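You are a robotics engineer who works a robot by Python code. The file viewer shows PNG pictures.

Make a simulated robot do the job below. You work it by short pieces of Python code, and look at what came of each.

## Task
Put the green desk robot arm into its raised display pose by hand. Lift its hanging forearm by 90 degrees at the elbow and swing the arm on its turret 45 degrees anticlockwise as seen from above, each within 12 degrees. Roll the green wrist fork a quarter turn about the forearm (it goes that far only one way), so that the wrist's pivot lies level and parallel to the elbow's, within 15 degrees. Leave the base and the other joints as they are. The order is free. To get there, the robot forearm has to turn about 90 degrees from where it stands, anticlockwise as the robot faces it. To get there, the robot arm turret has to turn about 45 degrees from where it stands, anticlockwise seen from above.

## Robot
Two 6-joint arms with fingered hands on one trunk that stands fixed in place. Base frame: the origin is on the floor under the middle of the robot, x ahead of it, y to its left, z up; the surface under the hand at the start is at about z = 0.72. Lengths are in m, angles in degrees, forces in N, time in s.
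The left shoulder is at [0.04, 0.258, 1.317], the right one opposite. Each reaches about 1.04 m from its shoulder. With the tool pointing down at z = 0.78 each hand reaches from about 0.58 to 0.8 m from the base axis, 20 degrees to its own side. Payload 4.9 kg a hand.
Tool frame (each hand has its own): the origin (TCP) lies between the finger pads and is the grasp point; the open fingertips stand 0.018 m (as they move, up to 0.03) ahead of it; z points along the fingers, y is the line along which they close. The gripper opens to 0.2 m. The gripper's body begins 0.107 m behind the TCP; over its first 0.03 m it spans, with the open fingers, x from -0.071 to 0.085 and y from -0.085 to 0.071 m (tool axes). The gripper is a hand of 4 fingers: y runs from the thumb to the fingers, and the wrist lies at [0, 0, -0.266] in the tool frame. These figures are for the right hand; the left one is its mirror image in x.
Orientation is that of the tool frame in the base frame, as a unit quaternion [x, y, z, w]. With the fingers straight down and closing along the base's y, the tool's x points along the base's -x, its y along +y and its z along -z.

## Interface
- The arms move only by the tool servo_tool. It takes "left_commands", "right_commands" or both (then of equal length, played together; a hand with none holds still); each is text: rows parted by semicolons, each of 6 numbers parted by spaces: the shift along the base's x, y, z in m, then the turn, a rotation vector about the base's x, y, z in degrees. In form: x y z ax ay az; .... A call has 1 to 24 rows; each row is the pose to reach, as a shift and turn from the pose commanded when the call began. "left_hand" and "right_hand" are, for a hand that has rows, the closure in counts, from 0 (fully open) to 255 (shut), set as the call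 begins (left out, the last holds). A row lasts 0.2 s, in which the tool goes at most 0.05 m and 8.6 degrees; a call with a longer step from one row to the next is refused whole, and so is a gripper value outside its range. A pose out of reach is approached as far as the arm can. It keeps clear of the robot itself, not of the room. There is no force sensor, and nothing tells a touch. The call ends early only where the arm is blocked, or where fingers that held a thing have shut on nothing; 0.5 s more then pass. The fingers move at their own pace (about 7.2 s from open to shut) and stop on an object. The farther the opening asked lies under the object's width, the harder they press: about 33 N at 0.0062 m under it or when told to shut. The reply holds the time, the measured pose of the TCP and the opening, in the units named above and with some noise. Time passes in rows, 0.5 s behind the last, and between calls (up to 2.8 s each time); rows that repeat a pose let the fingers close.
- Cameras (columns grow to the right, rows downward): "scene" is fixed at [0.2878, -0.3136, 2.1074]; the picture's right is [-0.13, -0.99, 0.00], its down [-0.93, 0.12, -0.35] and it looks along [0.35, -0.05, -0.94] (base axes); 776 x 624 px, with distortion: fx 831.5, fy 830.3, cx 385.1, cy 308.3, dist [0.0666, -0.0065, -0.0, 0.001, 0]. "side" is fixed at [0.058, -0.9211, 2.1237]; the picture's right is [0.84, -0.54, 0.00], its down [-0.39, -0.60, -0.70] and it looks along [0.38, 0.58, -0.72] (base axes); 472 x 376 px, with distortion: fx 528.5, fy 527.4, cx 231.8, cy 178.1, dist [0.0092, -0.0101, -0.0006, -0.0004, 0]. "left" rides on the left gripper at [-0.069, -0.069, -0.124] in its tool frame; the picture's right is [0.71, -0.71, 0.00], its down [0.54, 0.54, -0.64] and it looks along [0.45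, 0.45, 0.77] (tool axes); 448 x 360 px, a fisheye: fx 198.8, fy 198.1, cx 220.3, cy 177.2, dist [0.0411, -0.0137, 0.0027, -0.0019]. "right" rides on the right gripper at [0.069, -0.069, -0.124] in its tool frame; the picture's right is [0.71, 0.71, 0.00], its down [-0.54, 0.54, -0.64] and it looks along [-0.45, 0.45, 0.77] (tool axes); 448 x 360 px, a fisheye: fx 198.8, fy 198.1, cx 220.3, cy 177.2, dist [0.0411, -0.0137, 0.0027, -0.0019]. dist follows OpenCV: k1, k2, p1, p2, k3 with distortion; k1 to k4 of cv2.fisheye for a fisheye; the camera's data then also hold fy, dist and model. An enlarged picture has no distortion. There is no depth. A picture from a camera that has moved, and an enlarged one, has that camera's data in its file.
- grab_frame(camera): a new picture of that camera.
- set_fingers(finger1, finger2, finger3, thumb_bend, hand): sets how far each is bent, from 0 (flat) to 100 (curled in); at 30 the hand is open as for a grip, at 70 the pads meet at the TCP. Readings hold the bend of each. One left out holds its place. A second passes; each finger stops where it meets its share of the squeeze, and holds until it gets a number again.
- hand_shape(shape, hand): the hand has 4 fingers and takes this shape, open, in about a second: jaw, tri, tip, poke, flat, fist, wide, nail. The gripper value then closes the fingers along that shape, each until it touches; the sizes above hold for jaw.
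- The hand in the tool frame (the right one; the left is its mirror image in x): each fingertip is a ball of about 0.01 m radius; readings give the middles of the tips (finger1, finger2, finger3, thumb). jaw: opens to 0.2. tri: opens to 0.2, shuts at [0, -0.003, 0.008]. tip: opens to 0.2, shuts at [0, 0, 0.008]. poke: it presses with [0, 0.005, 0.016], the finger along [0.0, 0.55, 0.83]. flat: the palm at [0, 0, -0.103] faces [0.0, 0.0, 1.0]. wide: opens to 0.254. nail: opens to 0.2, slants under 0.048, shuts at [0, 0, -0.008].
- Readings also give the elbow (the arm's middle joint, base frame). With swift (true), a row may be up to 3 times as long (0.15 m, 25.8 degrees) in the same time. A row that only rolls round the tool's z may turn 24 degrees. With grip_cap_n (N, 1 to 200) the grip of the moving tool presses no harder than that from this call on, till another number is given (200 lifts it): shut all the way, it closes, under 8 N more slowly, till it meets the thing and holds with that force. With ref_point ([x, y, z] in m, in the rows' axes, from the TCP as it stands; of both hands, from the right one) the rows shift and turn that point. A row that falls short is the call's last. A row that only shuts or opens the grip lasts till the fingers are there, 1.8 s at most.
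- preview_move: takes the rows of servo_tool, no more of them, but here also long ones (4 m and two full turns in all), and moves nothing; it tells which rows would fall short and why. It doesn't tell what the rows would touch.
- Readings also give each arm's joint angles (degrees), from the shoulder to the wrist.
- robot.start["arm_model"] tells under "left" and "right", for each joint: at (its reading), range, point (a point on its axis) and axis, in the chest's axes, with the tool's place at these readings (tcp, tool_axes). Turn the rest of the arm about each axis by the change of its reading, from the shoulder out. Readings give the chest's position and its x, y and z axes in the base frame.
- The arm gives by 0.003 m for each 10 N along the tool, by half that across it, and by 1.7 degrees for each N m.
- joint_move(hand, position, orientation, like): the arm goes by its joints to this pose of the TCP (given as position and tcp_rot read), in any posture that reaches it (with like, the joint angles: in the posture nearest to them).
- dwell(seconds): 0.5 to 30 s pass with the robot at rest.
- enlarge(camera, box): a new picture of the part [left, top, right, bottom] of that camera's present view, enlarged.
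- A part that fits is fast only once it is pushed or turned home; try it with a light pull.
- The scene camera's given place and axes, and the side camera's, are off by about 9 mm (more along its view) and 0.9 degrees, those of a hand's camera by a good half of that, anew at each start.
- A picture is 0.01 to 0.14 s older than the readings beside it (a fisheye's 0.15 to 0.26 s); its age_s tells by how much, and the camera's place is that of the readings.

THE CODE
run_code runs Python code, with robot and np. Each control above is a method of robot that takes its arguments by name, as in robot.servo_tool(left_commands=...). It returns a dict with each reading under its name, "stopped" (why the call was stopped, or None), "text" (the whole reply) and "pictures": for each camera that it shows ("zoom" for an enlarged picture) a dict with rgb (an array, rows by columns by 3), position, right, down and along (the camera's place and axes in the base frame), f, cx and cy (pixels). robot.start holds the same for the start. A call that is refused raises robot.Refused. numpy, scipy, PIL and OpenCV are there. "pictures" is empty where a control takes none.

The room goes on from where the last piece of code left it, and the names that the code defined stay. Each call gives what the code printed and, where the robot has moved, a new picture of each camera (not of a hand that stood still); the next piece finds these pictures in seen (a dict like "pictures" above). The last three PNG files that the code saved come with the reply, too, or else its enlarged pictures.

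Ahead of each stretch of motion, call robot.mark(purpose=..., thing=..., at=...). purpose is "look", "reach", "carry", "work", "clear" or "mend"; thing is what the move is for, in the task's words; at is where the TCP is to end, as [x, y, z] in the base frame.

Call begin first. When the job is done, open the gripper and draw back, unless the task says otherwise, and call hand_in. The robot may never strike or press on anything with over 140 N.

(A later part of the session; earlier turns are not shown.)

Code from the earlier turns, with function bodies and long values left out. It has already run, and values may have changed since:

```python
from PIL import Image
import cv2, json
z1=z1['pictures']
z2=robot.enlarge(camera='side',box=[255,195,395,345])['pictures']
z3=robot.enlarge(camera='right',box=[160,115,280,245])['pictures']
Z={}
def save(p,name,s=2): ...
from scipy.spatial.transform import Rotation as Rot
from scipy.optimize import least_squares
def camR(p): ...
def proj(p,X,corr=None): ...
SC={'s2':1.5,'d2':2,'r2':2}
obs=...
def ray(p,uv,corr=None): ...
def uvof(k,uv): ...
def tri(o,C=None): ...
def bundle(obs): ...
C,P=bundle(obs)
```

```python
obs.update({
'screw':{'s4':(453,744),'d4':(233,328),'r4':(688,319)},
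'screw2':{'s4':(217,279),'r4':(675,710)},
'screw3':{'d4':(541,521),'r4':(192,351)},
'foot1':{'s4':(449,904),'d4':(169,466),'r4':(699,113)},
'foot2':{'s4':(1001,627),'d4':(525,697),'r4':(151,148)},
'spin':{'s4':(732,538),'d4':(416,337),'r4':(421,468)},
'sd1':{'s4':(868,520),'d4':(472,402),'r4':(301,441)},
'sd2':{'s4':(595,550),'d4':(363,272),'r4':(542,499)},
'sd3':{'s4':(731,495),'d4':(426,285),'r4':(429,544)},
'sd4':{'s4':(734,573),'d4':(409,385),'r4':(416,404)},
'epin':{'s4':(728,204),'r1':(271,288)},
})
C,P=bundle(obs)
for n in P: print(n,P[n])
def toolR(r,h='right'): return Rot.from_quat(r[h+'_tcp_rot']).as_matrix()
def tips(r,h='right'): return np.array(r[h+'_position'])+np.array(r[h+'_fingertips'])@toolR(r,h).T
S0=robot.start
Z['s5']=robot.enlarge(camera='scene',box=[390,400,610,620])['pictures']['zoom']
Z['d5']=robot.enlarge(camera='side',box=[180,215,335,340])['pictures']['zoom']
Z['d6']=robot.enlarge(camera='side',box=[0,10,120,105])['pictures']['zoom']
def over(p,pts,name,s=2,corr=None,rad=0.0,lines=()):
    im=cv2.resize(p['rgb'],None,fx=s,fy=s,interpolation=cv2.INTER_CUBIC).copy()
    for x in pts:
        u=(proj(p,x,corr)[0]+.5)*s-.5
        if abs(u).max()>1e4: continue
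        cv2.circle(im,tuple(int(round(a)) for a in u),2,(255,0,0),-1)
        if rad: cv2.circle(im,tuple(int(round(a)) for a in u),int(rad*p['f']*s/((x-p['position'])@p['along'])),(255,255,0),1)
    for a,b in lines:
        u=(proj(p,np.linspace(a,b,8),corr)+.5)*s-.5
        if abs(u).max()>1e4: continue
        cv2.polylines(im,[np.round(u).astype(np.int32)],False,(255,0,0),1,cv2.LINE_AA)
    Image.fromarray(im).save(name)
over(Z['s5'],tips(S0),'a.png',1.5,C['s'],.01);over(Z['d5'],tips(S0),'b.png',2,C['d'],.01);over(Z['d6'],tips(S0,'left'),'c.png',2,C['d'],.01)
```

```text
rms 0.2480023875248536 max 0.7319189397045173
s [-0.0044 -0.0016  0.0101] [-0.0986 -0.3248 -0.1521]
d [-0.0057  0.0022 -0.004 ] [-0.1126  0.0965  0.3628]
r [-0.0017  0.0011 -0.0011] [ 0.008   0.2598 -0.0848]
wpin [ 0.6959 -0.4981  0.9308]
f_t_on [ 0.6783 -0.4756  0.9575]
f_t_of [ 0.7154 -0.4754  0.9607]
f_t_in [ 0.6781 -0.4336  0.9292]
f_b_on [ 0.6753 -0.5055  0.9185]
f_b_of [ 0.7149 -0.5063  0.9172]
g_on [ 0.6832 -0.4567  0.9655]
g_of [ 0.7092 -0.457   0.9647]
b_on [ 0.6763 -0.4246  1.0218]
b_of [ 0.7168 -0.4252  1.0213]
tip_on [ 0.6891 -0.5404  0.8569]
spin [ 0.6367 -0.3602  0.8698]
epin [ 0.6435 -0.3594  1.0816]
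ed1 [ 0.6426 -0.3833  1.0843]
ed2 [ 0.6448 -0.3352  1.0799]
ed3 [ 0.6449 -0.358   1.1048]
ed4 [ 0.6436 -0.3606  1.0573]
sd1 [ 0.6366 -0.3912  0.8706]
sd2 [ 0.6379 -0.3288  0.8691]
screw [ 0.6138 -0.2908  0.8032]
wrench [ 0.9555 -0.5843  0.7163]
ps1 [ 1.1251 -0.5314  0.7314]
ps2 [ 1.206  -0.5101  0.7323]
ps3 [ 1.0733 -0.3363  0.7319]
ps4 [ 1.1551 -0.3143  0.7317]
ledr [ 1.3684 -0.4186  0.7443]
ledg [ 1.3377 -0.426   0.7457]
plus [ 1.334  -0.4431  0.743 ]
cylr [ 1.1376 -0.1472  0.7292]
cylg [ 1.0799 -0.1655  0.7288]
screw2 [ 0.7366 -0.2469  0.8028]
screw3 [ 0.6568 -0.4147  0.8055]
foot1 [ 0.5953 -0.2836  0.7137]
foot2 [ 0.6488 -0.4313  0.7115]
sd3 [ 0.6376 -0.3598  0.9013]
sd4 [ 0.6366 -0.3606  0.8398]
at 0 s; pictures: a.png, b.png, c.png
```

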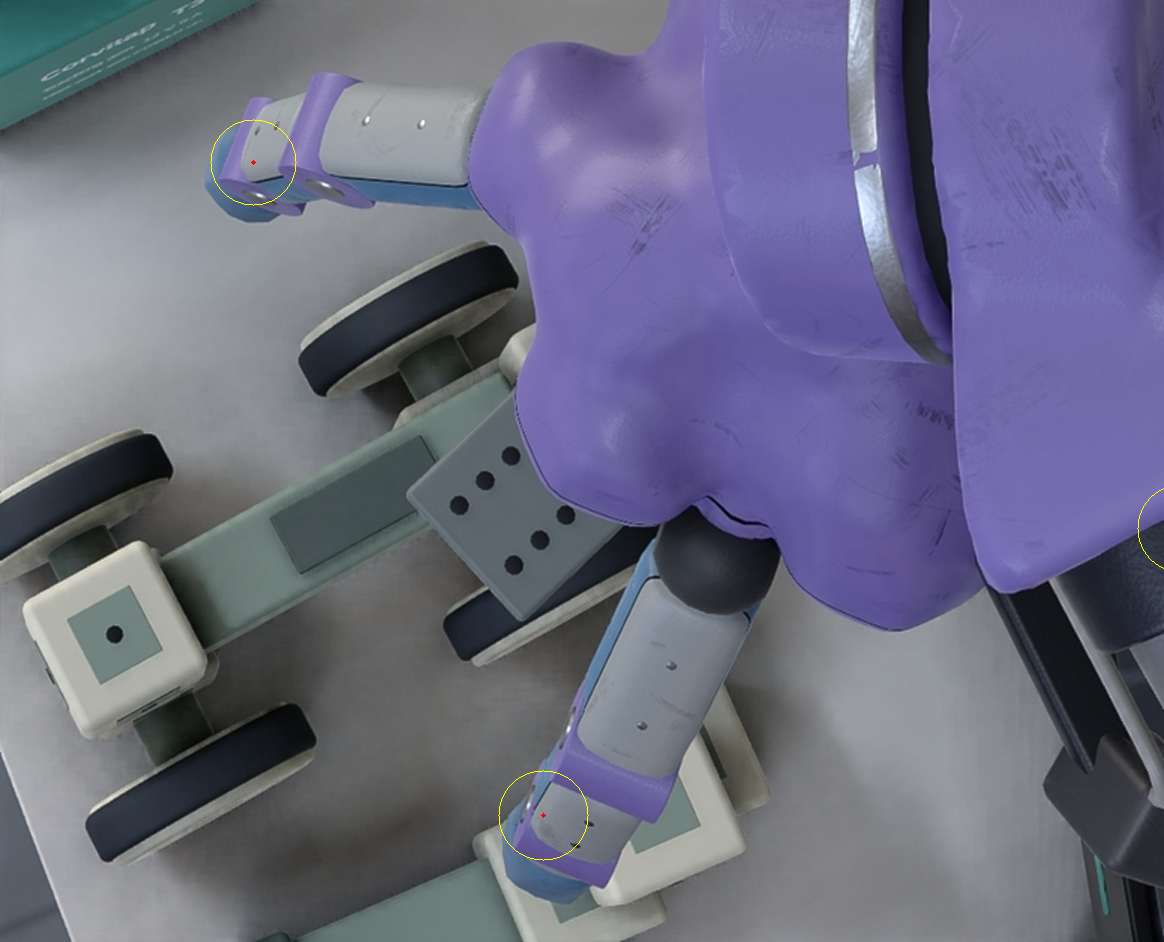

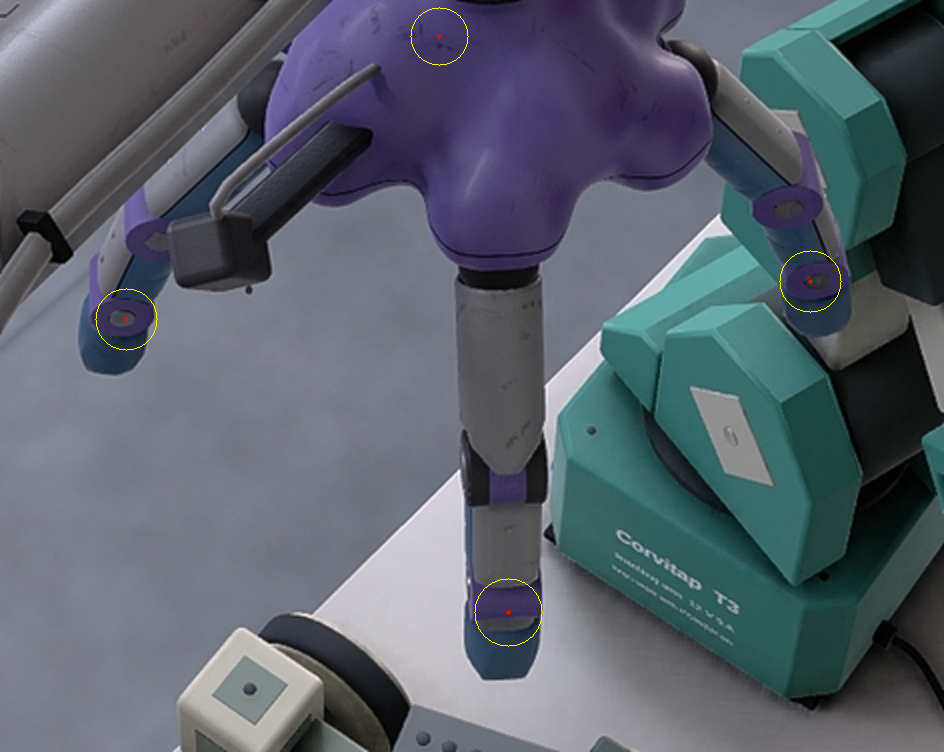

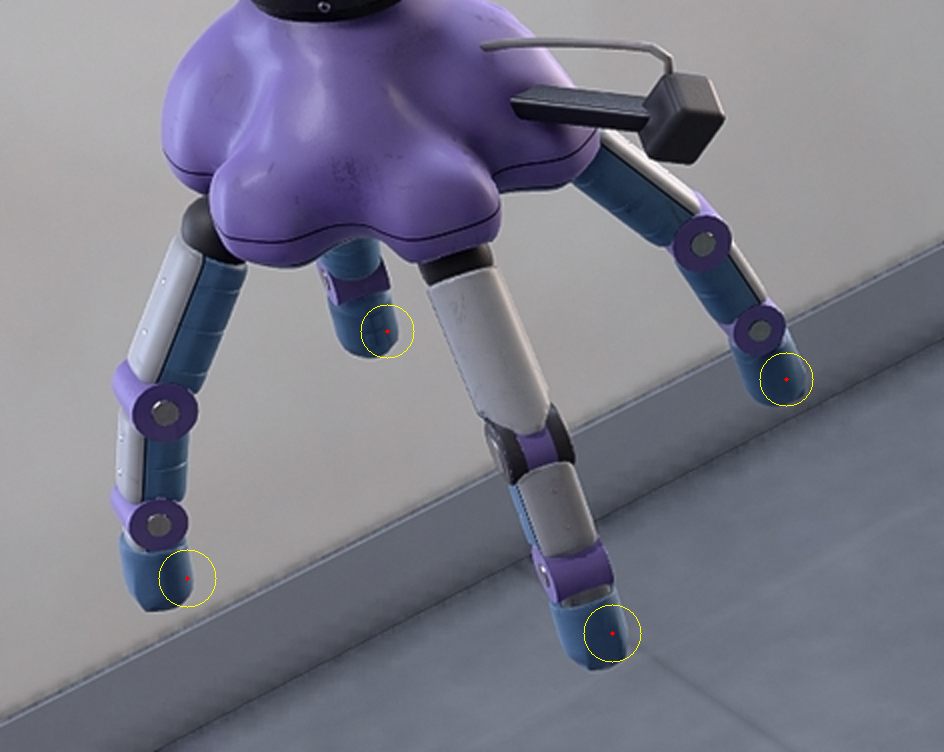

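```python
SC.update(s5=1.5,d5=2,d6=2)
tR=tips(S0);tL=tips(S0,'left')
print((proj(Z['d6'],tL,C['d']))*2)
known=[('d5',(111,344),tR[0]),('d5',(502,645),tR[3]),('d5',(818,306),tR[2]),('s5',(250,175),tR[1]),('s5',(552,852),tR[0])]
pl=proj(Z['d6'],tL,C['d'])*2
for uv in [(156,578),(366,328),(590,635),(773,375)]:
    known.append(('d6',uv,tL[np.argmin(np.linalg.norm(pl-uv,axis=1))]))
def bundle(obs,known=(),extra=None):
    names=list(obs); X0=np.array([tri(obs[n]) for n in names])
    sig={'s':np.r_[.005,.005,.009,[np.radians(.55)]*3],'d':np.r_[.005,.005,.009,[np.radians(.55)]*3],'r':np.r_[.003,.003,.005,[np.radians(.35)]*3]}
    def res(v):
        C={'s':v[:6],'d':v[6:12],'r':v[12:18]};X=v[18:].reshape(-1,3);r=[C[k]/sig[k] for k in C]
        for n,x in zip(names,X):
            for k,uv in obs[n].items():
                p=Z[k];dist=np.linalg.norm(x-p['position'])
                r.append((proj(p,x,C[k[0]])[0]-uvof(k,uv))/p['f']*dist/0.0006)
        for k,uv,x in known:
            p=Z[k];dist=np.linalg.norm(x-p['position'])
            r.append((proj(p,x,C[k[0]])[0]-uvof(k,uv))/p['f']*dist/0.0025)
        if extra: r.append(extra(dict(zip(names,X))))
        return np.concatenate(r)
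    s=least_squares(res,np.r_[np.zeros(18),X0.ravel()],loss='soft_l1',f_scale=2)
    v=s.x; C={'s':v[:6],'d':v[6:12],'r':v[12:18]}
    print('rms',np.sqrt((s.fun[18:]**2).mean()),'max',abs(s.fun[18:]).max())
    for k in C: print(k,C[k][:3],np.degrees(C[k][3:]))
    return C,dict(zip(names,v[18:].reshape(-1,3)))
ex=lambda P: np.array([(P['foot1'][2]-.72)/.006,(P['foot2'][2]-.72)/.006,(P['screw'][2]-P['screw2'][2])/.001,(P['screw'][2]-P['screw3'][2])/.001])
C,P=bundle(obs,known,ex)
for n in P: print(n,P[n])
over(Z['r0'],tips(S0),'a.png',2.5,C['r'],.01);over(Z['d5'],tips(S0),'b.png',2,C['d'],.01);over(Z['d6'],tips(S0,'left'),'c.png',2,C['d'],.01)
```

```text
[[785.6102 378.6805]
 [386.9112 330.2572]
 [186.3485 577.0273]
 [611.7635 632.0882]]
rms 0.35832069164007135 max 1.1614807245650831
s [-0.0031 -0.0014  0.0192] [ 0.0788 -0.4718 -0.1788]
d [-0.0054 -0.0011  0.011 ] [-0.0892  0.2073  0.2513]
r [-0.0008  0.0071  0.0021] [-0.0764  0.3128 -0.1103]
wpin [ 0.6972 -0.4945  0.9396]
f_t_on [ 0.6797 -0.4724  0.9661]
f_t_of [ 0.7163 -0.4722  0.9692]
f_t_in [ 0.6796 -0.431   0.9381]
f_b_on [ 0.677  -0.5019  0.9274]
f_b_of [ 0.716  -0.5026  0.9261]
g_on [ 0.6844 -0.4537  0.974 ]
g_of [ 0.7101 -0.4541  0.9733]
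b_on [ 0.6774 -0.4222  1.0298]
b_of [ 0.7173 -0.4227  1.0293]
tip_on [ 0.691  -0.5362  0.8663]
spin [ 0.639  -0.3586  0.8792]
epin [ 0.6448 -0.3581  1.0887]
ed1 [ 0.6439 -0.3817  1.0914]
ed2 [ 0.646  -0.3343  1.087 ]
ed3 [ 0.646  -0.3568  1.1116]
ed4 [ 0.645  -0.3592  1.0648]
sd1 [ 0.6388 -0.3891  0.88  ]
sd2 [ 0.6401 -0.3276  0.8785]
screw [ 0.6166 -0.2901  0.8134]
wrench [ 0.9551 -0.5793  0.7268]
ps1 [ 1.1228 -0.5269  0.7418]
ps2 [ 1.2029 -0.5058  0.7426]
ps3 [ 1.0714 -0.3342  0.7422]
ps4 [ 1.1525 -0.3124  0.7418]
ledr [ 1.3636 -0.4152  0.7545]
ledg [ 1.3332 -0.4226  0.7559]
plus [ 1.3296 -0.4395  0.7532]
cylr [ 1.1354 -0.1471  0.7388]
cylg [ 1.0783 -0.1653  0.7386]
screw2 [ 0.7376 -0.2466  0.8133]
screw3 [ 0.6601 -0.4117  0.8136]
foot1 [ 0.5989 -0.2826  0.7239]
foot2 [ 0.6518 -0.4285  0.7218]
sd3 [ 0.6397 -0.3582  0.9104]
sd4 [ 0.6391 -0.3589  0.8494]
at 0 s; pictures: a.png, b.png, c.png
```

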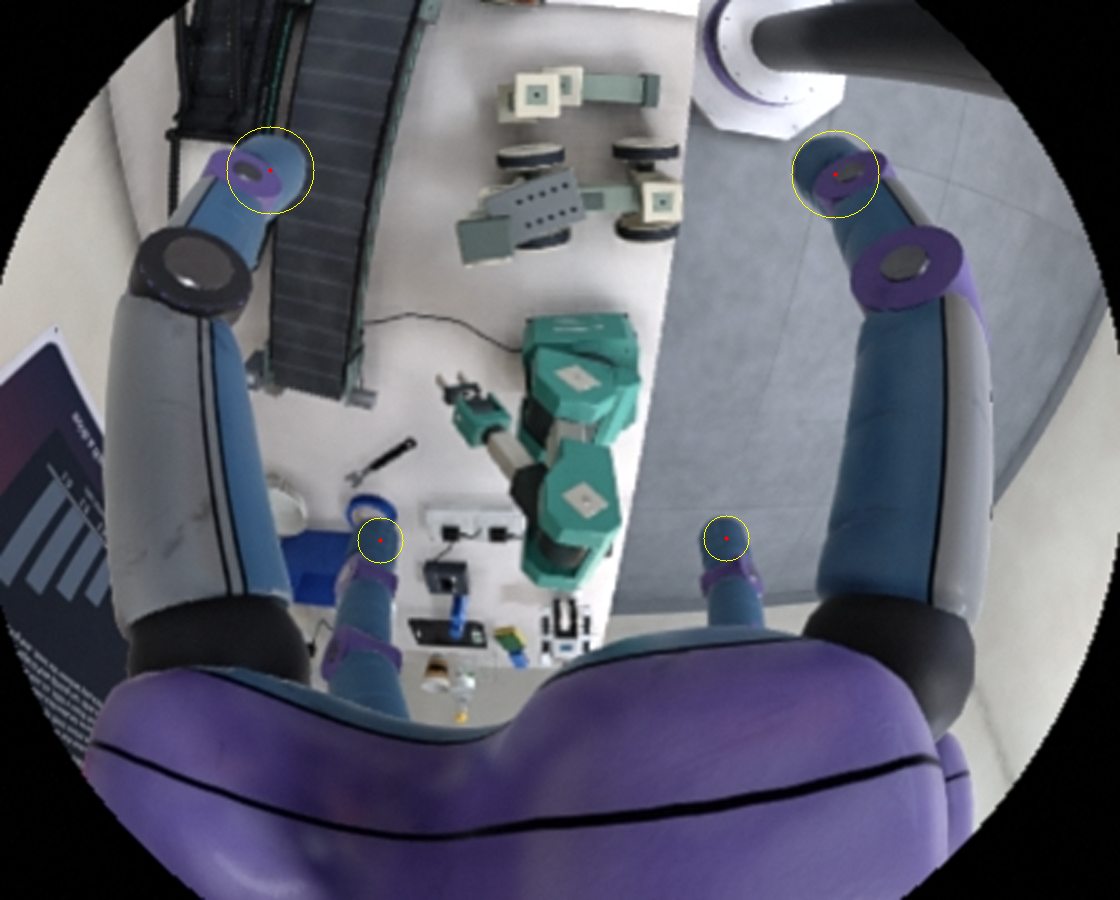

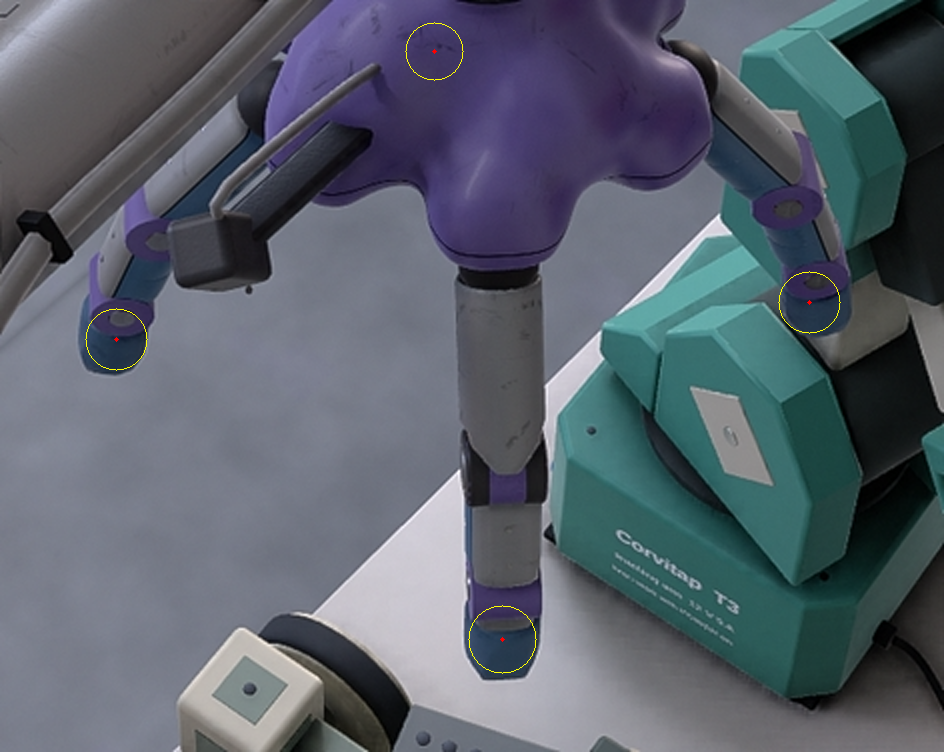

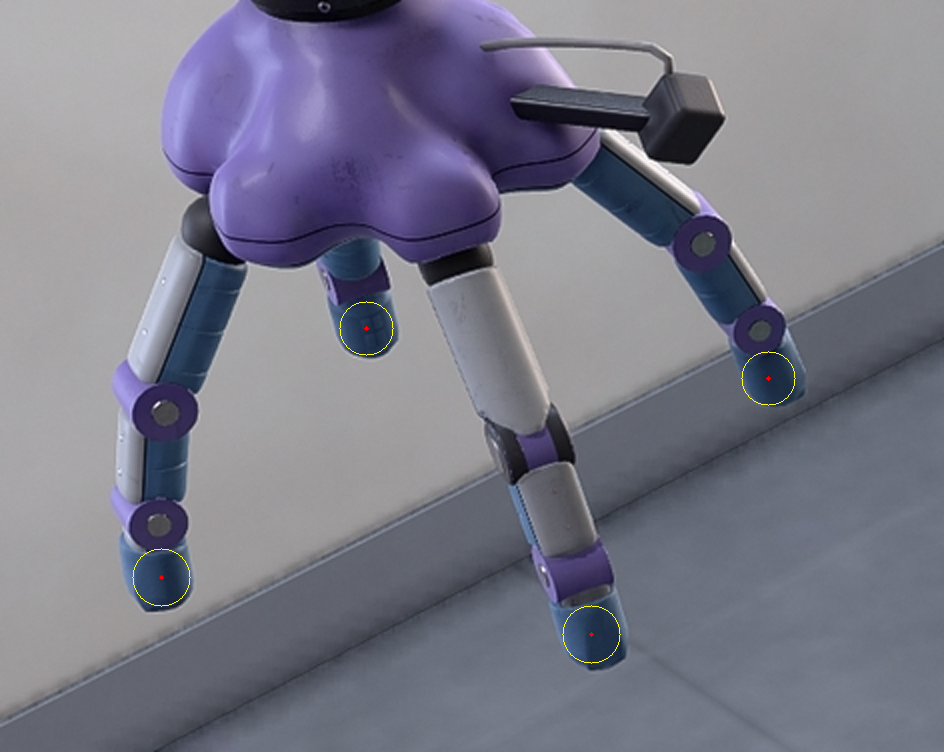

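```python
def onplane(k,uv,p0,n,Cc=None):
    c,d=ray(Z[k],uvof(k,uv),(Cc or C)[k[0]]); n=np.array(n,float)
    return c+d*((np.array(p0)-c)@n)/(d@n)
RR=toolR(S0);pR=np.array(S0['right_position']);RL=toolR(S0,'left');pL=np.array(S0['left_position'])
# right finger3 (tool -x), side facing the camera is tool -y
for nm,uv,off in [('pip',(788,208),-.012),('dip',(817,282),-.012),('base',(690,68),0),('tip',(817,305),0)]:
    print('R f3',nm,(onplane('d5',uv,pR+RR[:,1]*off,RR[:,1])-pR)@RR)
for nm,uv,off in [('pip',(164,412),-.012),('dip',(158,525),-.012),('base',(213,228),0),('tip',(157,578),0),('pip',(703,243),-.012),('dip',(760,330),-.012),('tip',(772,375),0)]:
    print('L',nm,(onplane('d6',uv,pL+RL[:,1]*off,RL[:,1])-pL)@RL)
SC['r0']=2.5
for nm,uv,off in [('pip',(903,262),-.012),('dip',(850,172),-.012)]:
    print('R f1 cam',nm,(onplane('r0',uv,pR+RR[:,1]*off,RR[:,1])-pR)@RR,(onplane('r0',uv,pR+RR[:,1]*off,RR[:,1],{'r':np.zeros(6)})-pR)@RR)
for nm,uv,off in [('pip',(197,263),.012),('dip',(247,172),.012)]:
    print('R th cam',nm,(onplane('r0',uv,pR+RR[:,0]*off,RR[:,0])-pR)@RR,(onplane('r0',uv,pR+RR[:,0]*off,RR[:,0],{'r':np.zeros(6)})-pR)@RR)
nx=np.array([1,-.017,0])
print('turret plate')
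for uv in [(500,622),(478,420),(618,468),(835,447),(965,478),(955,570)]: print(onplane('s4',uv,P['spin']+[.002,0,0],nx))
for uv in [(215,308),(208,458),(335,587),(527,630),(630,562),(607,405)]: print(' r',onplane('r4',uv,P['spin']+[.002,0,0],nx))
print('elbow plate')
for uv in [(545,358),(522,180),(612,124),(843,100),(936,122),(928,210),(833,277),(830,325)]: print(onplane('s4',uv,P['epin']+[.002,0,0],nx))
print('rover')
for o in [{'s5':(114,634),'d5':(249,689)},{'s5':(459,505),'d5':(422,739)}]: print(tri(o,C))
over(Z['r3'],tips(S0),'a.png',2,C['r'],.01)
Z['d7']=robot.enlarge(camera='side',box=[170,296,330,376])['pictures']['zoom'];save(Z['d7'],'b.png',2)
Z['r7']=robot.enlarge(camera='right',box=[170,15,290,125])['pictures']['zoom'];save(Z['r7'],'c.png',2)
SC.update(d7=2,r7=2)
```

```text
R f3 pip [-0.0925 -0.012  -0.0598]
R f3 dip [-0.1056 -0.012  -0.0209]
R f3 base [-0.0606  0.     -0.1133]
R f3 tip [-0.1111 -0.      0.0092]
L pip [ 0.0934 -0.012  -0.0577]
L dip [ 0.1067 -0.012  -0.0188]
L base [ 0.059  -0.     -0.1079]
L tip [ 0.1111 -0.      0.008 ]
L pip [-0.0933 -0.012  -0.0575]
L dip [-0.1065 -0.012  -0.0186]
L tip [-0.111   0.      0.0079]
R f1 cam pip [ 0.0902 -0.012  -0.0571] [ 0.0973 -0.012  -0.0485]
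R f1 cam dip [ 0.1028 -0.012  -0.0206] [ 0.1109 -0.012  -0.0089]
R th cam pip [ 0.012  -0.0907 -0.0599] [ 0.012  -0.0981 -0.0503]
R th cam dip [ 0.012  -0.1032 -0.0255] [ 0.012  -0.112  -0.0123]
turret plate
[ 0.6419 -0.3042  0.8222]
[ 0.6419 -0.3056  0.9813]
[ 0.6414 -0.3339  0.9361]
[ 0.6406 -0.3809  0.9343]
[ 0.6401 -0.4104  0.8998]
[ 0.6401 -0.4112  0.8243]
 r [ 0.6401 -0.4109  0.825 ]
 r [ 0.6401 -0.4115  0.8956]
 r [ 0.6406 -0.3813  0.9354]
 r [ 0.6414 -0.3355  0.9338]
 r [ 0.6419 -0.306   0.8946]
 r [ 0.6419 -0.3042  0.8217]
elbow plate
[ 0.6474 -0.3208  0.9999]
[ 0.6474 -0.3197  1.1086]
[ 0.6472 -0.337   1.1336]
[ 0.6464 -0.3794  1.1333]
[ 0.6461 -0.3971  1.1163]
[ 0.6461 -0.3973  1.0669]
[ 0.6464 -0.3794  1.0322]
[ 0.6464 -0.3794  1.0015]
rover
[ 0.4026 -0.3254  0.837 ]
[ 0.4169 -0.4345  0.9544]
at 0 s; pictures: a.png, b.png, c.png
```

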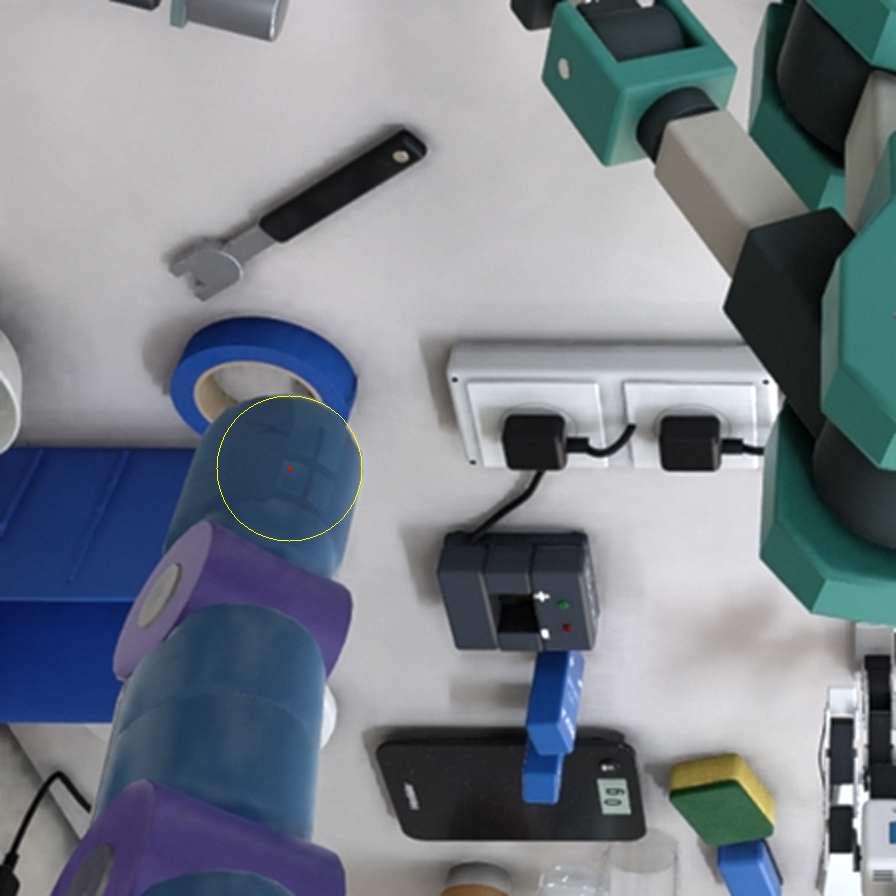

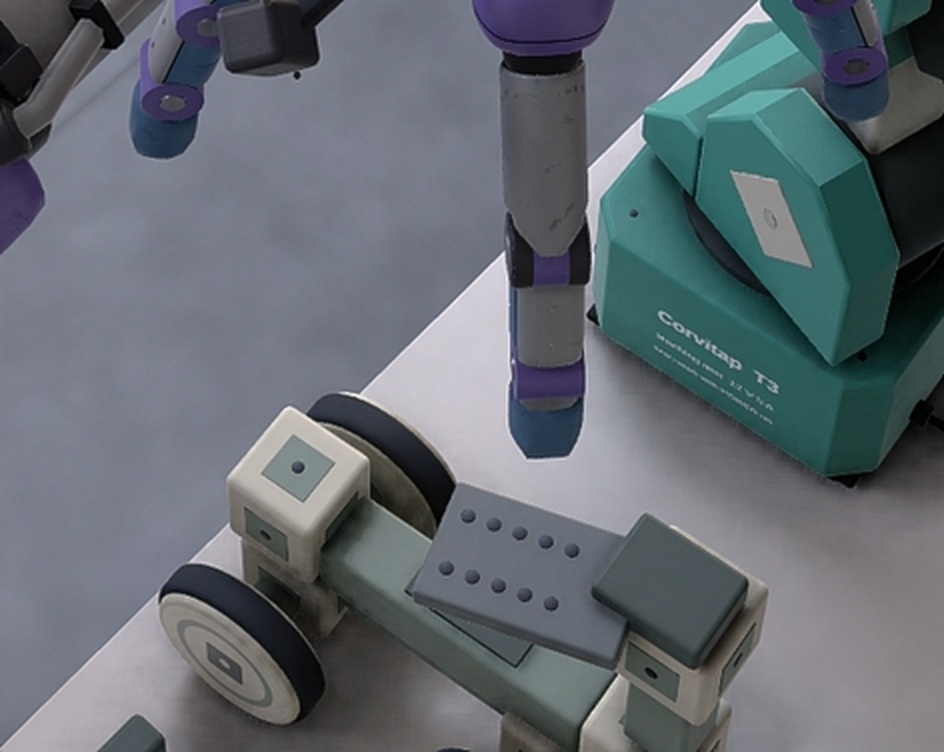

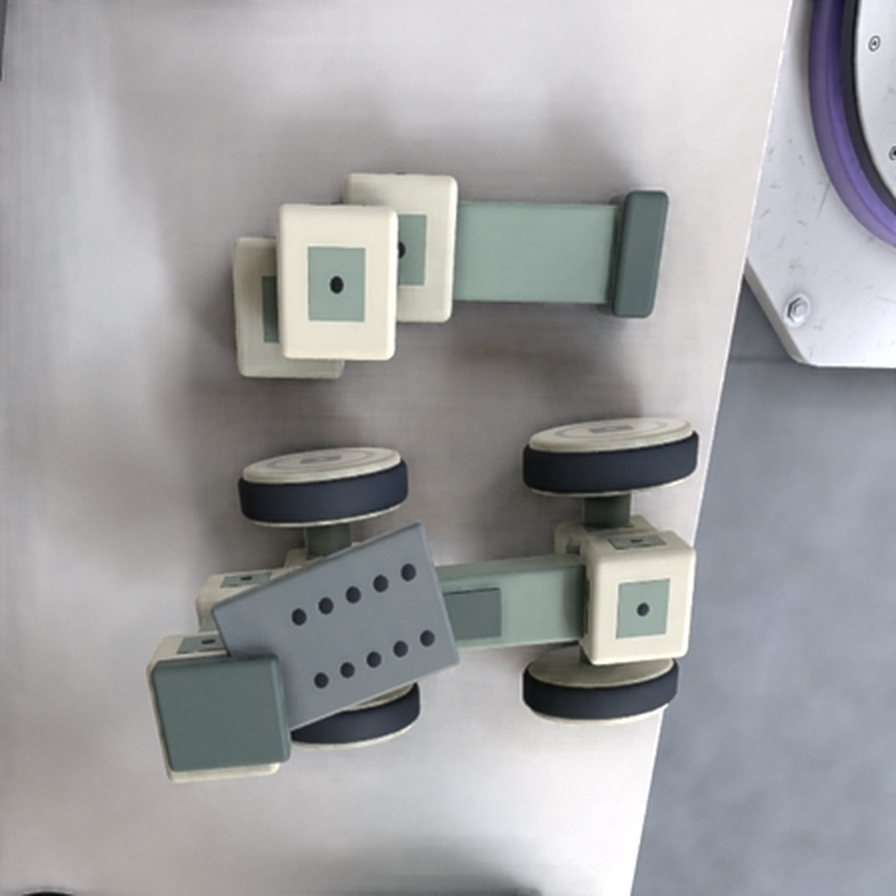

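```python
for o in [{'d7':(647,514),'r7':(290,765)},{'d7':(749,580),'r7':(168,772)},{'d7':(697,650),'r7':(152,660)},{'d7':(468,516),'r7':(427,638)},{'d7':(446,568),'r7':(408,572)},{'d7':(297,467),'r7':(643,609)}]: print('rover',tri(o,C))
AM=robot.start['arm_model']['right']; CH=np.array([0,0,1.3175])
q0=np.array(AM['at']);AX=np.array(AM['axis']);PT=np.array(AM['point'])+CH;RNG=np.array(AM['range'])
TA=np.array(AM['tool_axes']).T; u,s_,vt=np.linalg.svd(TA);TA=u@vt; TP=np.array(AM['tcp'])+CH
IDX=[0,1,3,4,5,6]
def rv(ax,deg):
    ax=np.array(ax,float);ax=ax/np.linalg.norm(ax);t=np.radians(deg)
    K=np.array([[0,-ax[2],ax[1]],[ax[2],0,-ax[0]],[-ax[1],ax[0],0]]);return np.eye(3)+np.sin(t)*K+(1-np.cos(t))*K@K
def fk(q,full=False):
    R=np.eye(3);t=np.zeros(3);pts=[];axs=[]
    for i in IDX:
        pts.append(R@PT[i]+t);axs.append(R@AX[i])
        Ri=rv(AX[i],q[i]-q0[i]);t=t+R@(PT[i]-Ri@PT[i]);R=R@Ri
    return (R@TP+t,R@TA,np.array(pts),np.array(axs)) if full else (R@TP+t,R@TA)
def ik(p,R,q,n=60):
    q=np.array(q,float)
    for _ in range(n):
        pp,Rr,pts,axs=fk(q,True)
        e=np.r_[p-pp,.3*Rot.from_matrix(R@Rr.T).as_rotvec()]
        if np.linalg.norm(e)<1e-5: break
        J=np.vstack([np.cross(axs,pp-pts).T,.3*axs.T])
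        d=np.degrees(np.linalg.solve(J.T@J+1e-4*np.eye(6),J.T@e)); d*=min(1,10/abs(d).max())
        q[IDX]+=d;q=np.clip(q,RNG[:,0],RNG[:,1])
    return q,np.linalg.norm(e)
for e in (2,15,30,45,60):
    q=q0.copy();q[3]=e;print(e,np.linalg.norm(fk(q,True)[2][4]-PT[1]))
# desk arm model
T0=np.array([.6985,-.329,0]);H0=-91.0;EZ=1.089;ER=.030;PIT0=-55.7
def frame(tur,lift,roll=0):
    h=np.radians(H0+tur);r=np.array([np.cos(h),np.sin(h),0]);z=np.array([0,0,1.]);m=np.cross(z,r)
    p=np.radians(PIT0+lift);a=r*np.cos(p)+z*np.sin(p);n=-r*np.sin(p)+z*np.cos(p)
    E=T0+r*ER+z*EZ;Rr=rv(a,roll)
    return E,a,Rr@n,Rr@m
print(frame(0,0),frame(0,90,90))
def grasp(tur,lift,roll,phi,th,sg,s=.18,zt=.015):
    E,a,n,m=frame(tur,lift,roll+th)
    h=a*np.cos(np.radians(phi))+n*np.sin(np.radians(phi));z=-h;y=sg*m;x=np.cross(y,z)
    return E+a*s-z*zt,np.c_[x,y,z]
def interp(A,B,n):
    w=Rot.from_matrix(B[1]@A[1].T).as_rotvec()
    return [(A[0]+(B[0]-A[0])*t,Rot.from_rotvec(w*t).as_matrix()@A[1]) for t in np.linspace(0,1,n+1)[1:]]
for sg in (1,-1):
  for phi,th in ((95,8),(105,0),(105,8)):
    q=q0.copy();print('sg',sg,phi,th)
    for p,R in interp((TP,TA),grasp(0,0,0,phi,th,sg),20): q,e=ik(p,R,q)
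    last=np.zeros(3)
    for st in [(0,0,0),(0,45,0),(0,90,0),(45,90,0),(45,90,45),(45,90,90)]:
        for t in np.linspace(0,1,6): q,e=ik(*grasp(*(last+(np.array(st)-last)*t),phi,th,sg),q)
        last=np.array(st);print('  ',st,q.round(0),round(e,4),fk(q,True)[2][2].round(2))
```

```text
rover [ 0.4758 -0.4757  0.9616]
rover [ 0.4892 -0.5228  0.9701]
rover [ 0.4512 -0.5352  0.9724]
rover [ 0.4169 -0.4352  0.9557]
rover [ 0.3971 -0.4488  0.9558]
rover [ 0.4021 -0.3267  0.8394]
2 0.7719507359177665
15 0.7728902668748396
30 0.7616453808801804
45 0.7373825462653191
60 0.7005183548062991
(array([ 0.698, -0.359,  1.089]), array([-0.0098, -0.5634, -0.8261]), array([-0.0144, -0.826 ,  0.5635]), array([ 0.9998, -0.0175,  0.    ])) (array([ 0.698, -0.359,  1.089]), array([-0.0144, -0.826 ,  0.5635]), array([-0.9998,  0.0175,  0.    ]), array([0.0098, 0.5634, 0.8261]))
sg 1 95 8
   (0, 0, 0) [-66. 143.   0.  41.  10. 100. 103.] 0.219 [ 0.33 -0.48  1.41]
   (0, 45, 0) [-51. 147.   0.  65. -31.  66. 145.] 0.0087 [ 0.3  -0.46  1.49]
   (0, 90, 0) [-37. 147.   0.  89. -73.  62. 172.] 0.1952 [ 0.25 -0.46  1.55]
   (45, 90, 0) [-41. 147.   0.  82. -62.  33. 158.] 0.211 [ 0.27 -0.46  1.53]
   (45, 90, 45) [-38. 141.   0.  87.  70.  22.   9.] 0.0 [ 0.24 -0.49  1.52]
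   (45, 90, 90) [-66. 142.   0.  53.  65. 100. -16.] 0.1089 [ 0.32 -0.49  1.41]
sg 1 105 0
   (0, 0, 0) [-66. 147.   0.  37.  -2. 101. 108.] 0.2144 [ 0.34 -0.46  1.41]
   (0, 45, 0) [-55. 147.   0.  60. -41.  73. 149.] 0.0784 [ 0.32 -0.46  1.47]
   (0, 90, 0) [-43. 147.   0.  85. -75.  73. 172.] 0.269 [ 0.28 -0.46  1.53]
   (45, 90, 0) [-42. 147.   0.  88. -86.  38. 172.] 0.2515 [ 0.27 -0.46  1.53]
   (45, 90, 45) [-36. 145.   0.  95. -29. -18. 132.] 0.0 [ 0.25 -0.47  1.55]
   (45, 90, 90) [-63. 140.   0.  71. -54. -83. 172.] 0.1693 [ 0.31 -0.5   1.42]
sg 1 105 8
   (0, 0, 0) [-66. 145.   0.  47.   6.  87. 113.] 0.1413 [ 0.33 -0.47  1.41]
   (0, 45, 0) [-49. 147.   0.  71. -41.  59. 159.] 0.0425 [ 0.3  -0.46  1.5 ]
   (0, 90, 0) [-37. 147.   0.  95. -82.  60. 172.] 0.2464 [ 0.26 -0.46  1.55]
   (45, 90, 0) [-40. 147.   0.  91. -95.  29. 172.] 0.186 [ 0.26 -0.46  1.54]
   (45, 90, 45) [-38. 141.   0.  94. -50. -25. 153.] 0.0 [ 0.24 -0.49  1.53]
   (45, 90, 90) [-66. 142.   0.  64. -44. -96. 172.] 0.2353 [ 0.32 -0.49  1.41]
sg -1 95 8
   (0, 0, 0) [  58.   34.    0.   23. -160.  128.  -67.] 0.0 [ 0.32 -0.46  1.18]
   (0, 45, 0) [  51.   42.    0.   72. -164.  164.  -84.] 0.3367 [ 0.28 -0.51  1.17]
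   (0, 90, 0) [  40.   48.    0.  125. -164.  164. -117.] 0.6218 [ 0.23 -0.54  1.15]
   (45, 90, 0) [  53.   31.    0.   98. -164.  155. -124.] 0.4796 [ 0.32 -0.45  1.15]
   (45, 90, 45) [  38.   39.    0.   87. -144.   76.  -81.] 0.0 [ 0.24 -0.49  1.11]
   (45, 90, 90) [  42.   37.    0.   50.  -78.   78. -141.] 0.0 [ 0.26 -0.48  1.12]
sg -1 105 0
   (0, 0, 0) [-66. 147.   0.  37.  -2. 101. -72.] 0.2145 [ 0.34 -0.46  1.41]
   (0, 45, 0) [-55. 147.   0.  60. -41.  73. -31.] 0.0785 [ 0.32 -0.46  1.47]
   (0, 90, 0) [-46. 147.   0.  81. -76.  80.   8.] 0.3032 [ 0.29 -0.46  1.51]
   (45, 90, 0) [-43. 147.   0.  88. -85.  40.   5.] 0.2941 [ 0.28 -0.46  1.53]
   (45, 90, 45) [ -35.  145.    0.  100. -164.   22.  113.] 0.2562 [ 0.24 -0.47  1.55]
   (45, 90, 90) [  29.   40.    0.   71.  -70.   51. -126.] 0.0 [ 0.21 -0.5   1.08]
sg -1 105 8
   (0, 0, 0) [-66. 145.   0.  47.   6.  87. -67.] 0.1414 [ 0.33 -0.47  1.41]
   (0, 45, 0) [-49. 147.   0.  71. -41.  59. -21.] 0.0426 [ 0.3  -0.46  1.5 ]
   (0, 90, 0) [-41. 147.   0.  89. -78.  70.  19.] 0.2877 [ 0.27 -0.46  1.53]
   (45, 90, 0) [-40. 147.   0.  90. -94.  31.  13.] 0.236 [ 0.27 -0.46  1.54]
   (45, 90, 45) [ -35.  140.    0.  105. -164.   31.  118.] 0.3526 [ 0.23 -0.5   1.53]
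   (45, 90, 90) [  33.   37.    0.   62.  -63.   61. -139.] 0.0 [ 0.23 -0.48  1.08]
at 0 s; pictures: none, as the robot has not moved
```

```python
SH=PT[1];W0=PT[5];LW=np.linalg.norm(TP-W0)
def sub1(ax,p,q):
    ax=ax/np.linalg.norm(ax);p=p-ax*(p@ax);q=q-ax*(q@ax);return np.degrees(np.arctan2(ax@np.cross(p,q),p@q))
def sub2(w1,w2,p,q):
    w1=w1/np.linalg.norm(w1);w2=w2/np.linalg.norm(w2);d=w1@w2
    al=(d*(w2@p)-w1@q)/(d*d-1);be=(d*(w1@q)-w2@p)/(d*d-1);cr=np.cross(w1,w2)
    g=(p@p-al*al-be*be-2*al*be*d)/(cr@cr)
    if g<0: return []
    return [(sub1(w1,c,q),sub1(w2,p,c)) for c in (al*w1+be*w2+s*np.sqrt(g)*cr for s in (1,-1))]
E4=np.linspace(11,144,400);D4=np.array([np.linalg.norm(PT[3]+rv(AX[3],e-q0[3])@(W0-PT[3])-SH) for e in E4])
wrap=lambda a:(a+180)%360-180
def aik(p,R,free7=False):
    w=p-R[:,2]*LW;d=np.linalg.norm(w-SH);out=[]
    if d>D4[0] or d<D4[-1]: return out
    e=np.interp(-d,-D4,E4);R4=rv(AX[3],e-q0[3]);w4=PT[3]+R4@(W0-PT[3])-SH
    for a,b in sub2(AX[0],AX[1],w4,w-SH):
        q1,q2=wrap(q0[0]+a),wrap(q0[1]+b)
        if not(RNG[0,0]<=q1<=RNG[0,1] and RNG[1,0]<=q2<=RNG[1,1]): continue
        Rw=(rv(AX[0],a)@rv(AX[1],b)@R4).T@R@TA.T
        for c,f in sub2(AX[4],AX[5],AX[6],Rw@AX[6]):
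            R7=(rv(AX[4],c)@rv(AX[5],f)).T@Rw;g=sub1(AX[6],np.array([1.,0,0]),R7[:,0])
            q=np.array([q1,q2,0,e,wrap(q0[4]+c),wrap(q0[5]+f),wrap(q0[6]+g)])
            ok=(q>=RNG[:,0])&(q<=RNG[:,1])
            if free7: ok[6]=True
            if ok.all(): out.append(q)
    return out
print(np.array(aik(TP,TA)))
for st in [(0,0),(0,45),(0,90),(22,90),(45,0),(45,45),(45,90)]:
    print('state tur,lift',st,' columns psi -70..130 by 10 (0 my side, 90 outer face)')
    for phi in range(20,151,10):
        row=''
        for psi in range(-70,131,10):
            E,a,n,m=frame(*st);h=a*np.cos(np.radians(phi))+np.sin(np.radians(phi))*(-m*np.cos(np.radians(psi))+n*np.sin(np.radians(psi)))
            z=-h;y=np.cross(z,a);y/=np.linalg.norm(y);R=np.c_[np.cross(y,z),y,z]
            s=aik(E+a*.18+h*.015,R,True);up=any(q[1]>90 for q in s);dn=any(q[1]<=90 for q in s)
            row+=('|' if psi in(0,90) else ' ')+('B' if up and dn else 'U' if up else 'D' if dn else '.')
        print('%4d'%phi,row)
```

```text
[[  13.9373  125.2996    0.      112.7736  163.1004 -109.881    -6.5553]
 [  13.9373  125.2996    0.      112.7736  -87.8565  109.879   102.4861]]
state tur,lift (0, 0)  columns psi -70..130 by 10 (0 my side, 90 outer face)
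  20  . . . . . . .|. . . . . . . . .|. . . . .
  30  . . . . . . .|. . . . . . . . .|. . . . .
  40  . . . . . . .|. . . . . . . . .|. . . . .
  50  . . . . . D D|D D D D . . . . .|. . . . .
  60  . . . D D D D|D D D D D D . . .|. . . . .
  70  . . D D D D D|D D D D D D D . .|. . . . .
  80  . D D D D D D|D D D D D D D D .|. . . . .
  90  D D D D D D D|D D D D D D D D D|. . . . .
 100  D D D D D D D|D D B B B B B D D|. . . . .
 110  D D D D D D D|D B B B B B B B D|D . . . .
 120  D D D D D D D|D B B B B B B B D|D . . . .
 130  D D D D D D D|D D D B B B B D D|D D . . .
 140  D D D D D D D|D D D D D D D D D|D D D . .
 150  D D D D D D D|D D D D D D D D D|D D D D D
state tur,lift (0, 45)  columns psi -70..130 by 10 (0 my side, 90 outer face)
  20  . . . . . . .|. . . . . . . . .|. . . . .
  30  . . . . . . .|. . . . . . . . .|. . . . .
  40  . . . . . D D|D D D D D D . . .|. . . . .
  50  . . . . D D D|D D D B B B D D .|. . . . .
  60  . . . D D D D|D B B B B B B B D|. . . . .
  70  . . D D D D D|B B B B B B B B B|. . . . .
  80  . . D D D D D|B B B B B B B B B|D . . . .
  90  . D D D D D D|B B B B B B B B B|D . . . .
 100  . D D D D D D|B B B B B B B B D|D D . . .
 110  D D D D D D D|B B B B B B B D D|D . . . .
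 120  D D D D D D D|D B B B B D D D D|D D D . .
 130  D D D D D D D|D D D D D D D D D|D D D . .
 140  D D D D D D D|D D D D D D D D D|D D D D .
 150  D D D D D D D|D D D D D D D D D|D D D D D
state tur,lift (0, 90)  columns psi -70..130 by 10 (0 my side, 90 outer face)
  20  . . . D D B B|B B B B B B U U U|. . . . .
  30  . . D B B B B|B B B B B B B U .|. . . . .
  40  . D D B B B B|B B B B B B B U .|. . . . .
  50  . D D B B B B|B B B B B B B . .|. . . . .
  60  . D D B B B .|. . . B B B B . .|. . . . .
  70  . D D B B . .|. . . B B B D . .|. . . . .
  80  D D D B B B .|. . . B B B D . .|. . . . .
  90  D D D D B B .|. . B B B D D D .|. . . . .
 100  D D D D B B B|B B B B D D D D D|D . . . .
 110  D D D D D B B|B B B D D D D D D|D D . . .
 120  D D D D D D B|D D D D D D D D D|D D D . .
 130  D D D D D D D|D D D D D D D D D|D D D D .
 140  D D D D D D D|D D D D D D D D D|D D D D .
 150  D D D D D D D|D D D D D D D D D|D D D D D
state tur,lift (22, 90)  columns psi -70..130 by 10 (0 my side, 90 outer face)
  20  . . . . . . .|. . . . . . . . .|. . . . .
  30  . . . . . . .|. . . . . . . . .|. . . . .
  40  . . . . . . .|. D B B B D D . .|. . . . .
  50  . . . . . . D|B B B B B B D D D|. . . . .
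  60  . . . . . D B|B B B B B B D D D|D . . . .
  70  . . . . D D B|B B B B B B D D D|D D . . .
  80  . . . D D B B|B B B B B B D D D|D D . . .
  90  . . . D D B B|B B B B B B D D D|D D D . .
 100  . . D D D B B|B B B B B D D D D|D D D . .
 110  . . D D D D B|B B B B B D D D D|D D D D .
 120  . D D D D D B|B B B D D D D D D|D D D D .
 130  . D D D D D D|D D D D D D D D D|D D D D D
 140  D D D D D D D|D D D D D D D D D|D D D D D
 150  D D D D D D D|D D D D D D D D D|D D D D D
state tur,lift (45, 0)  columns psi -70..130 by 10 (0 my side, 90 outer face)
  20  . . . . . . .|. . . . . . . . .|. . . . .
  30  . . . . . . .|. . . . . . . . .|. . . . .
  40  . . . . . . .|. . . . . . . . .|. . . . .
  50  . . . . . . .|. . . . . . . . .|. . . . .
  60  . . . . . . .|. . . . . . . . .|. . . . .
  70  . . . . . . .|. . . . . . . . .|. . . . .
  80  . . D D D D .|. . . . . . . . .|. . . . .
  90  D D D D D D D|D . . . . . . . .|. . . . .
 100  D D D D D D D|D D D . . . . . .|. . . . .
 110  D D D D D D D|D D D D . . . . .|. . . . .
 120  D D D D D D D|D D D D D . . . .|. . . . .
 130  D D D D D D D|D D D D D D D . .|. . . . .
 140  D D D D D D D|D D D D D D D D .|. . . . .
 150  D D D D D D D|D D D D D D D D D|D D . . .
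state tur,lift (45, 45)  columns psi -70..130 by 10 (0 my side, 90 outer face)
  20  . . . . . . .|. . . . . . . . .|. . . . .
  30  . . . . . . .|. . . . . . . . .|. . . . .
  40  . . . . . . .|. . . . . . . . .|. . . . .
  50  . . . . . . .|. . . . . . . . .|. . . . .
  60  . . . . . . .|. . . . . . . . .|. . . . .
  70  . . . . . . .|. . . . . . . . .|. . . . .
  80  . . . . . . .|. . . . . . . . .|. . . . .
  90  . . . . . . .|. D D D . . . . .|. . . . .
 100  . . . . D D D|D D D D D D D . .|. . . . .
 110  . . . D D D D|D D B B D D D D D|. . . . .
 120  . D D D D D D|D B B B D D D D D|D . . . .
 130  D D D D D D D|D B B D D D D D D|D D D . .
 140  D D D D D D D|D D D D D D D D D|D D D D D
 150  D D D D D D D|D D D D D D D D D|D D D D D
state tur,lift (45, 90)  columns psi -70..130 by 10 (0 my side, 90 outer face)
  20  . . . . . . .|. . . . . . . . .|. . . . .
  30  . . . . . . .|. . . . . . . . .|. . . . .
  40  . . . . . . .|. . . . . . . . .|. . . . .
  50  . . . . . . .|. . . . . . . . .|. . . . .
  60  . . . . . . .|. . . D D D D D .|. . . . .
  70  . . . . . . .|. D B B D D D D D|D . . . .
  80  . . . . . . .|D B B B B D D D D|D D . . .
  90  . . . . . . D|D B B B B D D D D|D D D . .
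 100  . . . . . D D|B B B B B D D D D|D D D D .
 110  . . . . D D D|B B B B B D D D D|D D D D D
 120  . . . . D D D|B B B B B D D D D|D D D D D
 130  . . . D D D D|D B B D D D D D D|D D D D D
 140  . . D D D D D|D D D D D D D D D|D D D D D
 150  D D D D D D D|D D D D D D D D D|D D D D D
at 0 s; pictures: none, as the robot has not moved
```

```python
def margin(q): 
    m=np.minimum(q-RNG[:,0],RNG[:,1]-q);m[3]=q[3]-11;return m[IDX].min()
def track(poses,q):
    Q=[]
    for p,R in poses:
        s=aik(p,R)
        if not s: return None
        qn=min(s,key=lambda x:abs(x-q).max())
        if abs(qn-q).max()>40: return None
        q=qn;Q.append(q)
    return np.array(Q)
res=[]
for sg in (1,-1):
 for phi in (90,95,100,105,110):
  for th in (5,10,15,20):
   for nm,way in (('seq',[(0,0,0),(0,90,0),(45,90,0),(45,90,90)]),('mix',[(0,0,0),(0,45,0),(22,90,0),(45,90,0),(45,90,90)]),('mix2',[(0,0,0),(0,30,0),(15,70,0),(45,90,0),(45,90,90)])):
    sts=np.vstack([np.linspace(a,b,12) for a,b in zip(way,way[1:])])
    poses=[grasp(*s,phi,th,sg,s=.172) for s in sts]
    for q in aik(*poses[0]):
        Q=track(poses,q)
        if Q is not None: res.append((min(margin(x) for x in Q),sg,phi,th,nm,Q))
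res.sort(key=lambda r:-r[0])
for r in res[:25]: print(round(r[0],1),r[1:5],r[5][0].round(0),r[5][-1].round(0),abs(r[5]).max(0).round(0))
print('crossbar')
for o in [{'s2':(675,565),'r2':(389,402),'d2':(470,404)},{'r2':(552,371),'d2':(383,366)},{'r2':(240,268),'s2':(858,566),'d2':(563,570)},{'r2':(205,230),'s2':(906,595),'d2':(572,622)}]:
    x=tri(o,C);E,a,n,m=frame(0,0);print(x,(x-E)@np.c_[a,n,m])
for k in ['wpin','f_t_on','f_t_of','f_t_in','f_b_on','f_b_of','g_on','g_of','b_on','b_of','tip_on','epin','spin']: print(k,(P[k]-E)@np.c_[a,n,m])
```

```text
15.3 (1, 95, 10, 'mix2') [  51.   35.    0.   34.  117. -127.   29.] [ 42.  37.   0.  49. 149. -80. -99.] [ 59.  43.   0.  90. 149. 149.  99.]
13.5 (1, 100, 10, 'mix2') [  48.   35.    0.   42.  114. -126.   33.] [  37.   37.    0.   56.  150.  -71. -103.] [ 57.  44.   0.  93. 150. 148. 103.]
12.0 (1, 90, 15, 'mix') [  45.   37.    0.   39.  123. -120.   26.] [ 54.  34.   0.  30. 152. -99. -98.] [ 57.  42.   0.  85. 152. 147.  98.]
12.0 (1, 90, 15, 'mix2') [  45.   37.    0.   39.  123. -120.   26.] [ 54.  34.   0.  30. 152. -99. -98.] [ 59.  42.   0.  85. 152. 144.  98.]
11.8 (1, 110, 5, 'mix2') [  51.   32.    0.   44.  105. -133.   38.] [  26.   38.    0.   71.  148.  -48. -111.] [ 56.  43.   0.  99. 148. 152. 111.]
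11.8 (1, 105, 5, 'mix2') [  54.   32.    0.   37.  107. -132.   34.] [  29.   38.    0.   67.  145.  -56. -105.] [ 58.  44.   0.  96. 145. 152. 105.]
11.7 (1, 100, 5, 'mix2') [  58.   32.    0.   28.  109. -132.   29.] [  33.   39.    0.   62.  144.  -64. -100.] [ 61.  44.   0.  93. 144. 152. 100.]
11.5 (1, 105, 10, 'mix2') [  46.   35.    0.   48.  110. -126.   37.] [  32.   37.    0.   61.  153.  -63. -108.] [ 55.  44.   0.  97. 153. 147. 108.]
11.4 (1, 90, 10, 'mix2') [  56.   34.    0.   22.  117. -128.   23.] [ 48.  36.   0.  42. 147. -90. -95.] [ 62.  42.   0.  85. 147. 149.  95.]
10.8 (1, 100, 10, 'mix') [  48.   35.    0.   42.  114. -126.   33.] [  37.   37.    0.   56.  150.  -71. -103.] [ 56.  44.   0.  93. 150. 153. 103.]
10.7 (1, 105, 10, 'mix') [  46.   35.    0.   48.  110. -126.   37.] [  32.   37.    0.   61.  153.  -63. -108.] [ 54.  44.   0.  97. 153. 153. 108.]
10.6 (1, 95, 10, 'mix') [  51.   35.    0.   34.  117. -127.   29.] [ 42.  37.   0.  49. 149. -80. -99.] [ 58.  43.   0.  90. 149. 153.  99.]
10.3 (1, 90, 10, 'mix') [  56.   34.    0.   22.  117. -128.   23.] [ 48.  36.   0.  42. 147. -90. -95.] [ 60.  42.   0.  85. 147. 154.  95.]
9.7 (1, 95, 15, 'mix') [  42.   37.    0.   46.  119. -119.   30.] [  46.   35.    0.   40.  154.  -88. -101.] [ 54.  43.   0.  90. 154. 147. 101.]
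9.7 (1, 95, 15, 'mix2') [  42.   37.    0.   46.  119. -119.   30.] [  46.   35.    0.   40.  154.  -88. -101.] [ 56.  43.   0.  90. 154. 143. 101.]
9.0 (1, 110, 10, 'mix') [  45.   34.    0.   53.  106. -127.   40.] [  29.   36.    0.   65.  155.  -55. -114.] [ 52.  43.   0.  99. 155. 154. 114.]
9.0 (1, 110, 10, 'mix2') [  45.   34.    0.   53.  106. -127.   40.] [  29.   36.    0.   65.  155.  -55. -114.] [ 53.  43.   0.  99. 155. 147. 114.]
7.7 (1, 100, 15, 'mix') [  41.   37.    0.   52.  115. -118.   33.] [  40.   35.    0.   48.  156.  -79. -105.] [ 52.  44.   0.  93. 156. 146. 105.]
7.7 (1, 100, 15, 'mix2') [  41.   37.    0.   52.  115. -118.   33.] [  40.   35.    0.   48.  156.  -79. -105.] [ 53.  44.   0.  93. 156. 142. 105.]
6.3 (1, 100, 15, 'seq') [  41.   37.    0.   52.  115. -118.   33.] [  40.   35.    0.   48.  156.  -79. -105.] [ 50.  44.   0.  93. 156. 158. 105.]
5.6 (1, 110, 10, 'seq') [  45.   34.    0.   53.  106. -127.   40.] [  29.   36.    0.   65.  155.  -55. -114.] [ 50.  43.   0.  99. 155. 158. 114.]
5.4 (1, 105, 15, 'seq') [  40.   37.    0.   56.  110. -118.   37.] [  36.   35.    0.   54.  159.  -70. -109.] [ 48.  44.   0.  97. 159. 155. 109.]
5.4 (1, 105, 15, 'mix') [  40.   37.    0.   56.  110. -118.   37.] [  36.   35.    0.   54.  159.  -70. -109.] [ 50.  44.   0.  97. 159. 146. 109.]
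5.4 (1, 105, 15, 'mix2') [  40.   37.    0.   56.  110. -118.   37.] [  36.   35.    0.   54.  159.  -70. -109.] [ 51.  44.   0.  97. 159. 142. 109.]
4.7 (1, 95, 20, 'seq') [  35.   39.    0.   55.  120. -109.   29.] [  54.   33.    0.   26.  159.  -99. -102.] [ 54.  43.   0.  94. 159. 154. 102.]
crossbar
[ 0.6778 -0.4762  0.9541] [ 0.1776  0.0211 -0.0181]
[ 0.681  -0.4438  0.927 ] [ 0.1818 -0.021  -0.0155]
[ 0.6893 -0.5117  0.9065] [ 0.2369  0.0235 -0.006 ]
[ 0.687  -0.5208  0.8966] [ 0.2502  0.0254 -0.0082]
wpin [0.1998 0.0278 0.0016]
f_t_on [ 0.1656  0.0247 -0.0163]
f_t_of [0.1625 0.0257 0.0203]
f_t_in [ 0.1654 -0.0253 -0.0171]
f_b_on [ 0.2142  0.0273 -0.0185]
f_b_of [0.2153 0.0265 0.0206]
g_on [ 0.1485  0.0137 -0.0119]
g_of [0.149  0.0131 0.0138]
b_on [ 0.0847  0.0192 -0.0195]
b_of [0.0851 0.0187 0.0205]
tip_on [ 0.2838  0.021  -0.0039]
epin [ 0.0003 -0.0001 -0.0532]
spin [ 0.1736 -0.1177 -0.059 ]
at 0 s; pictures: none, as the robot has not moved
```

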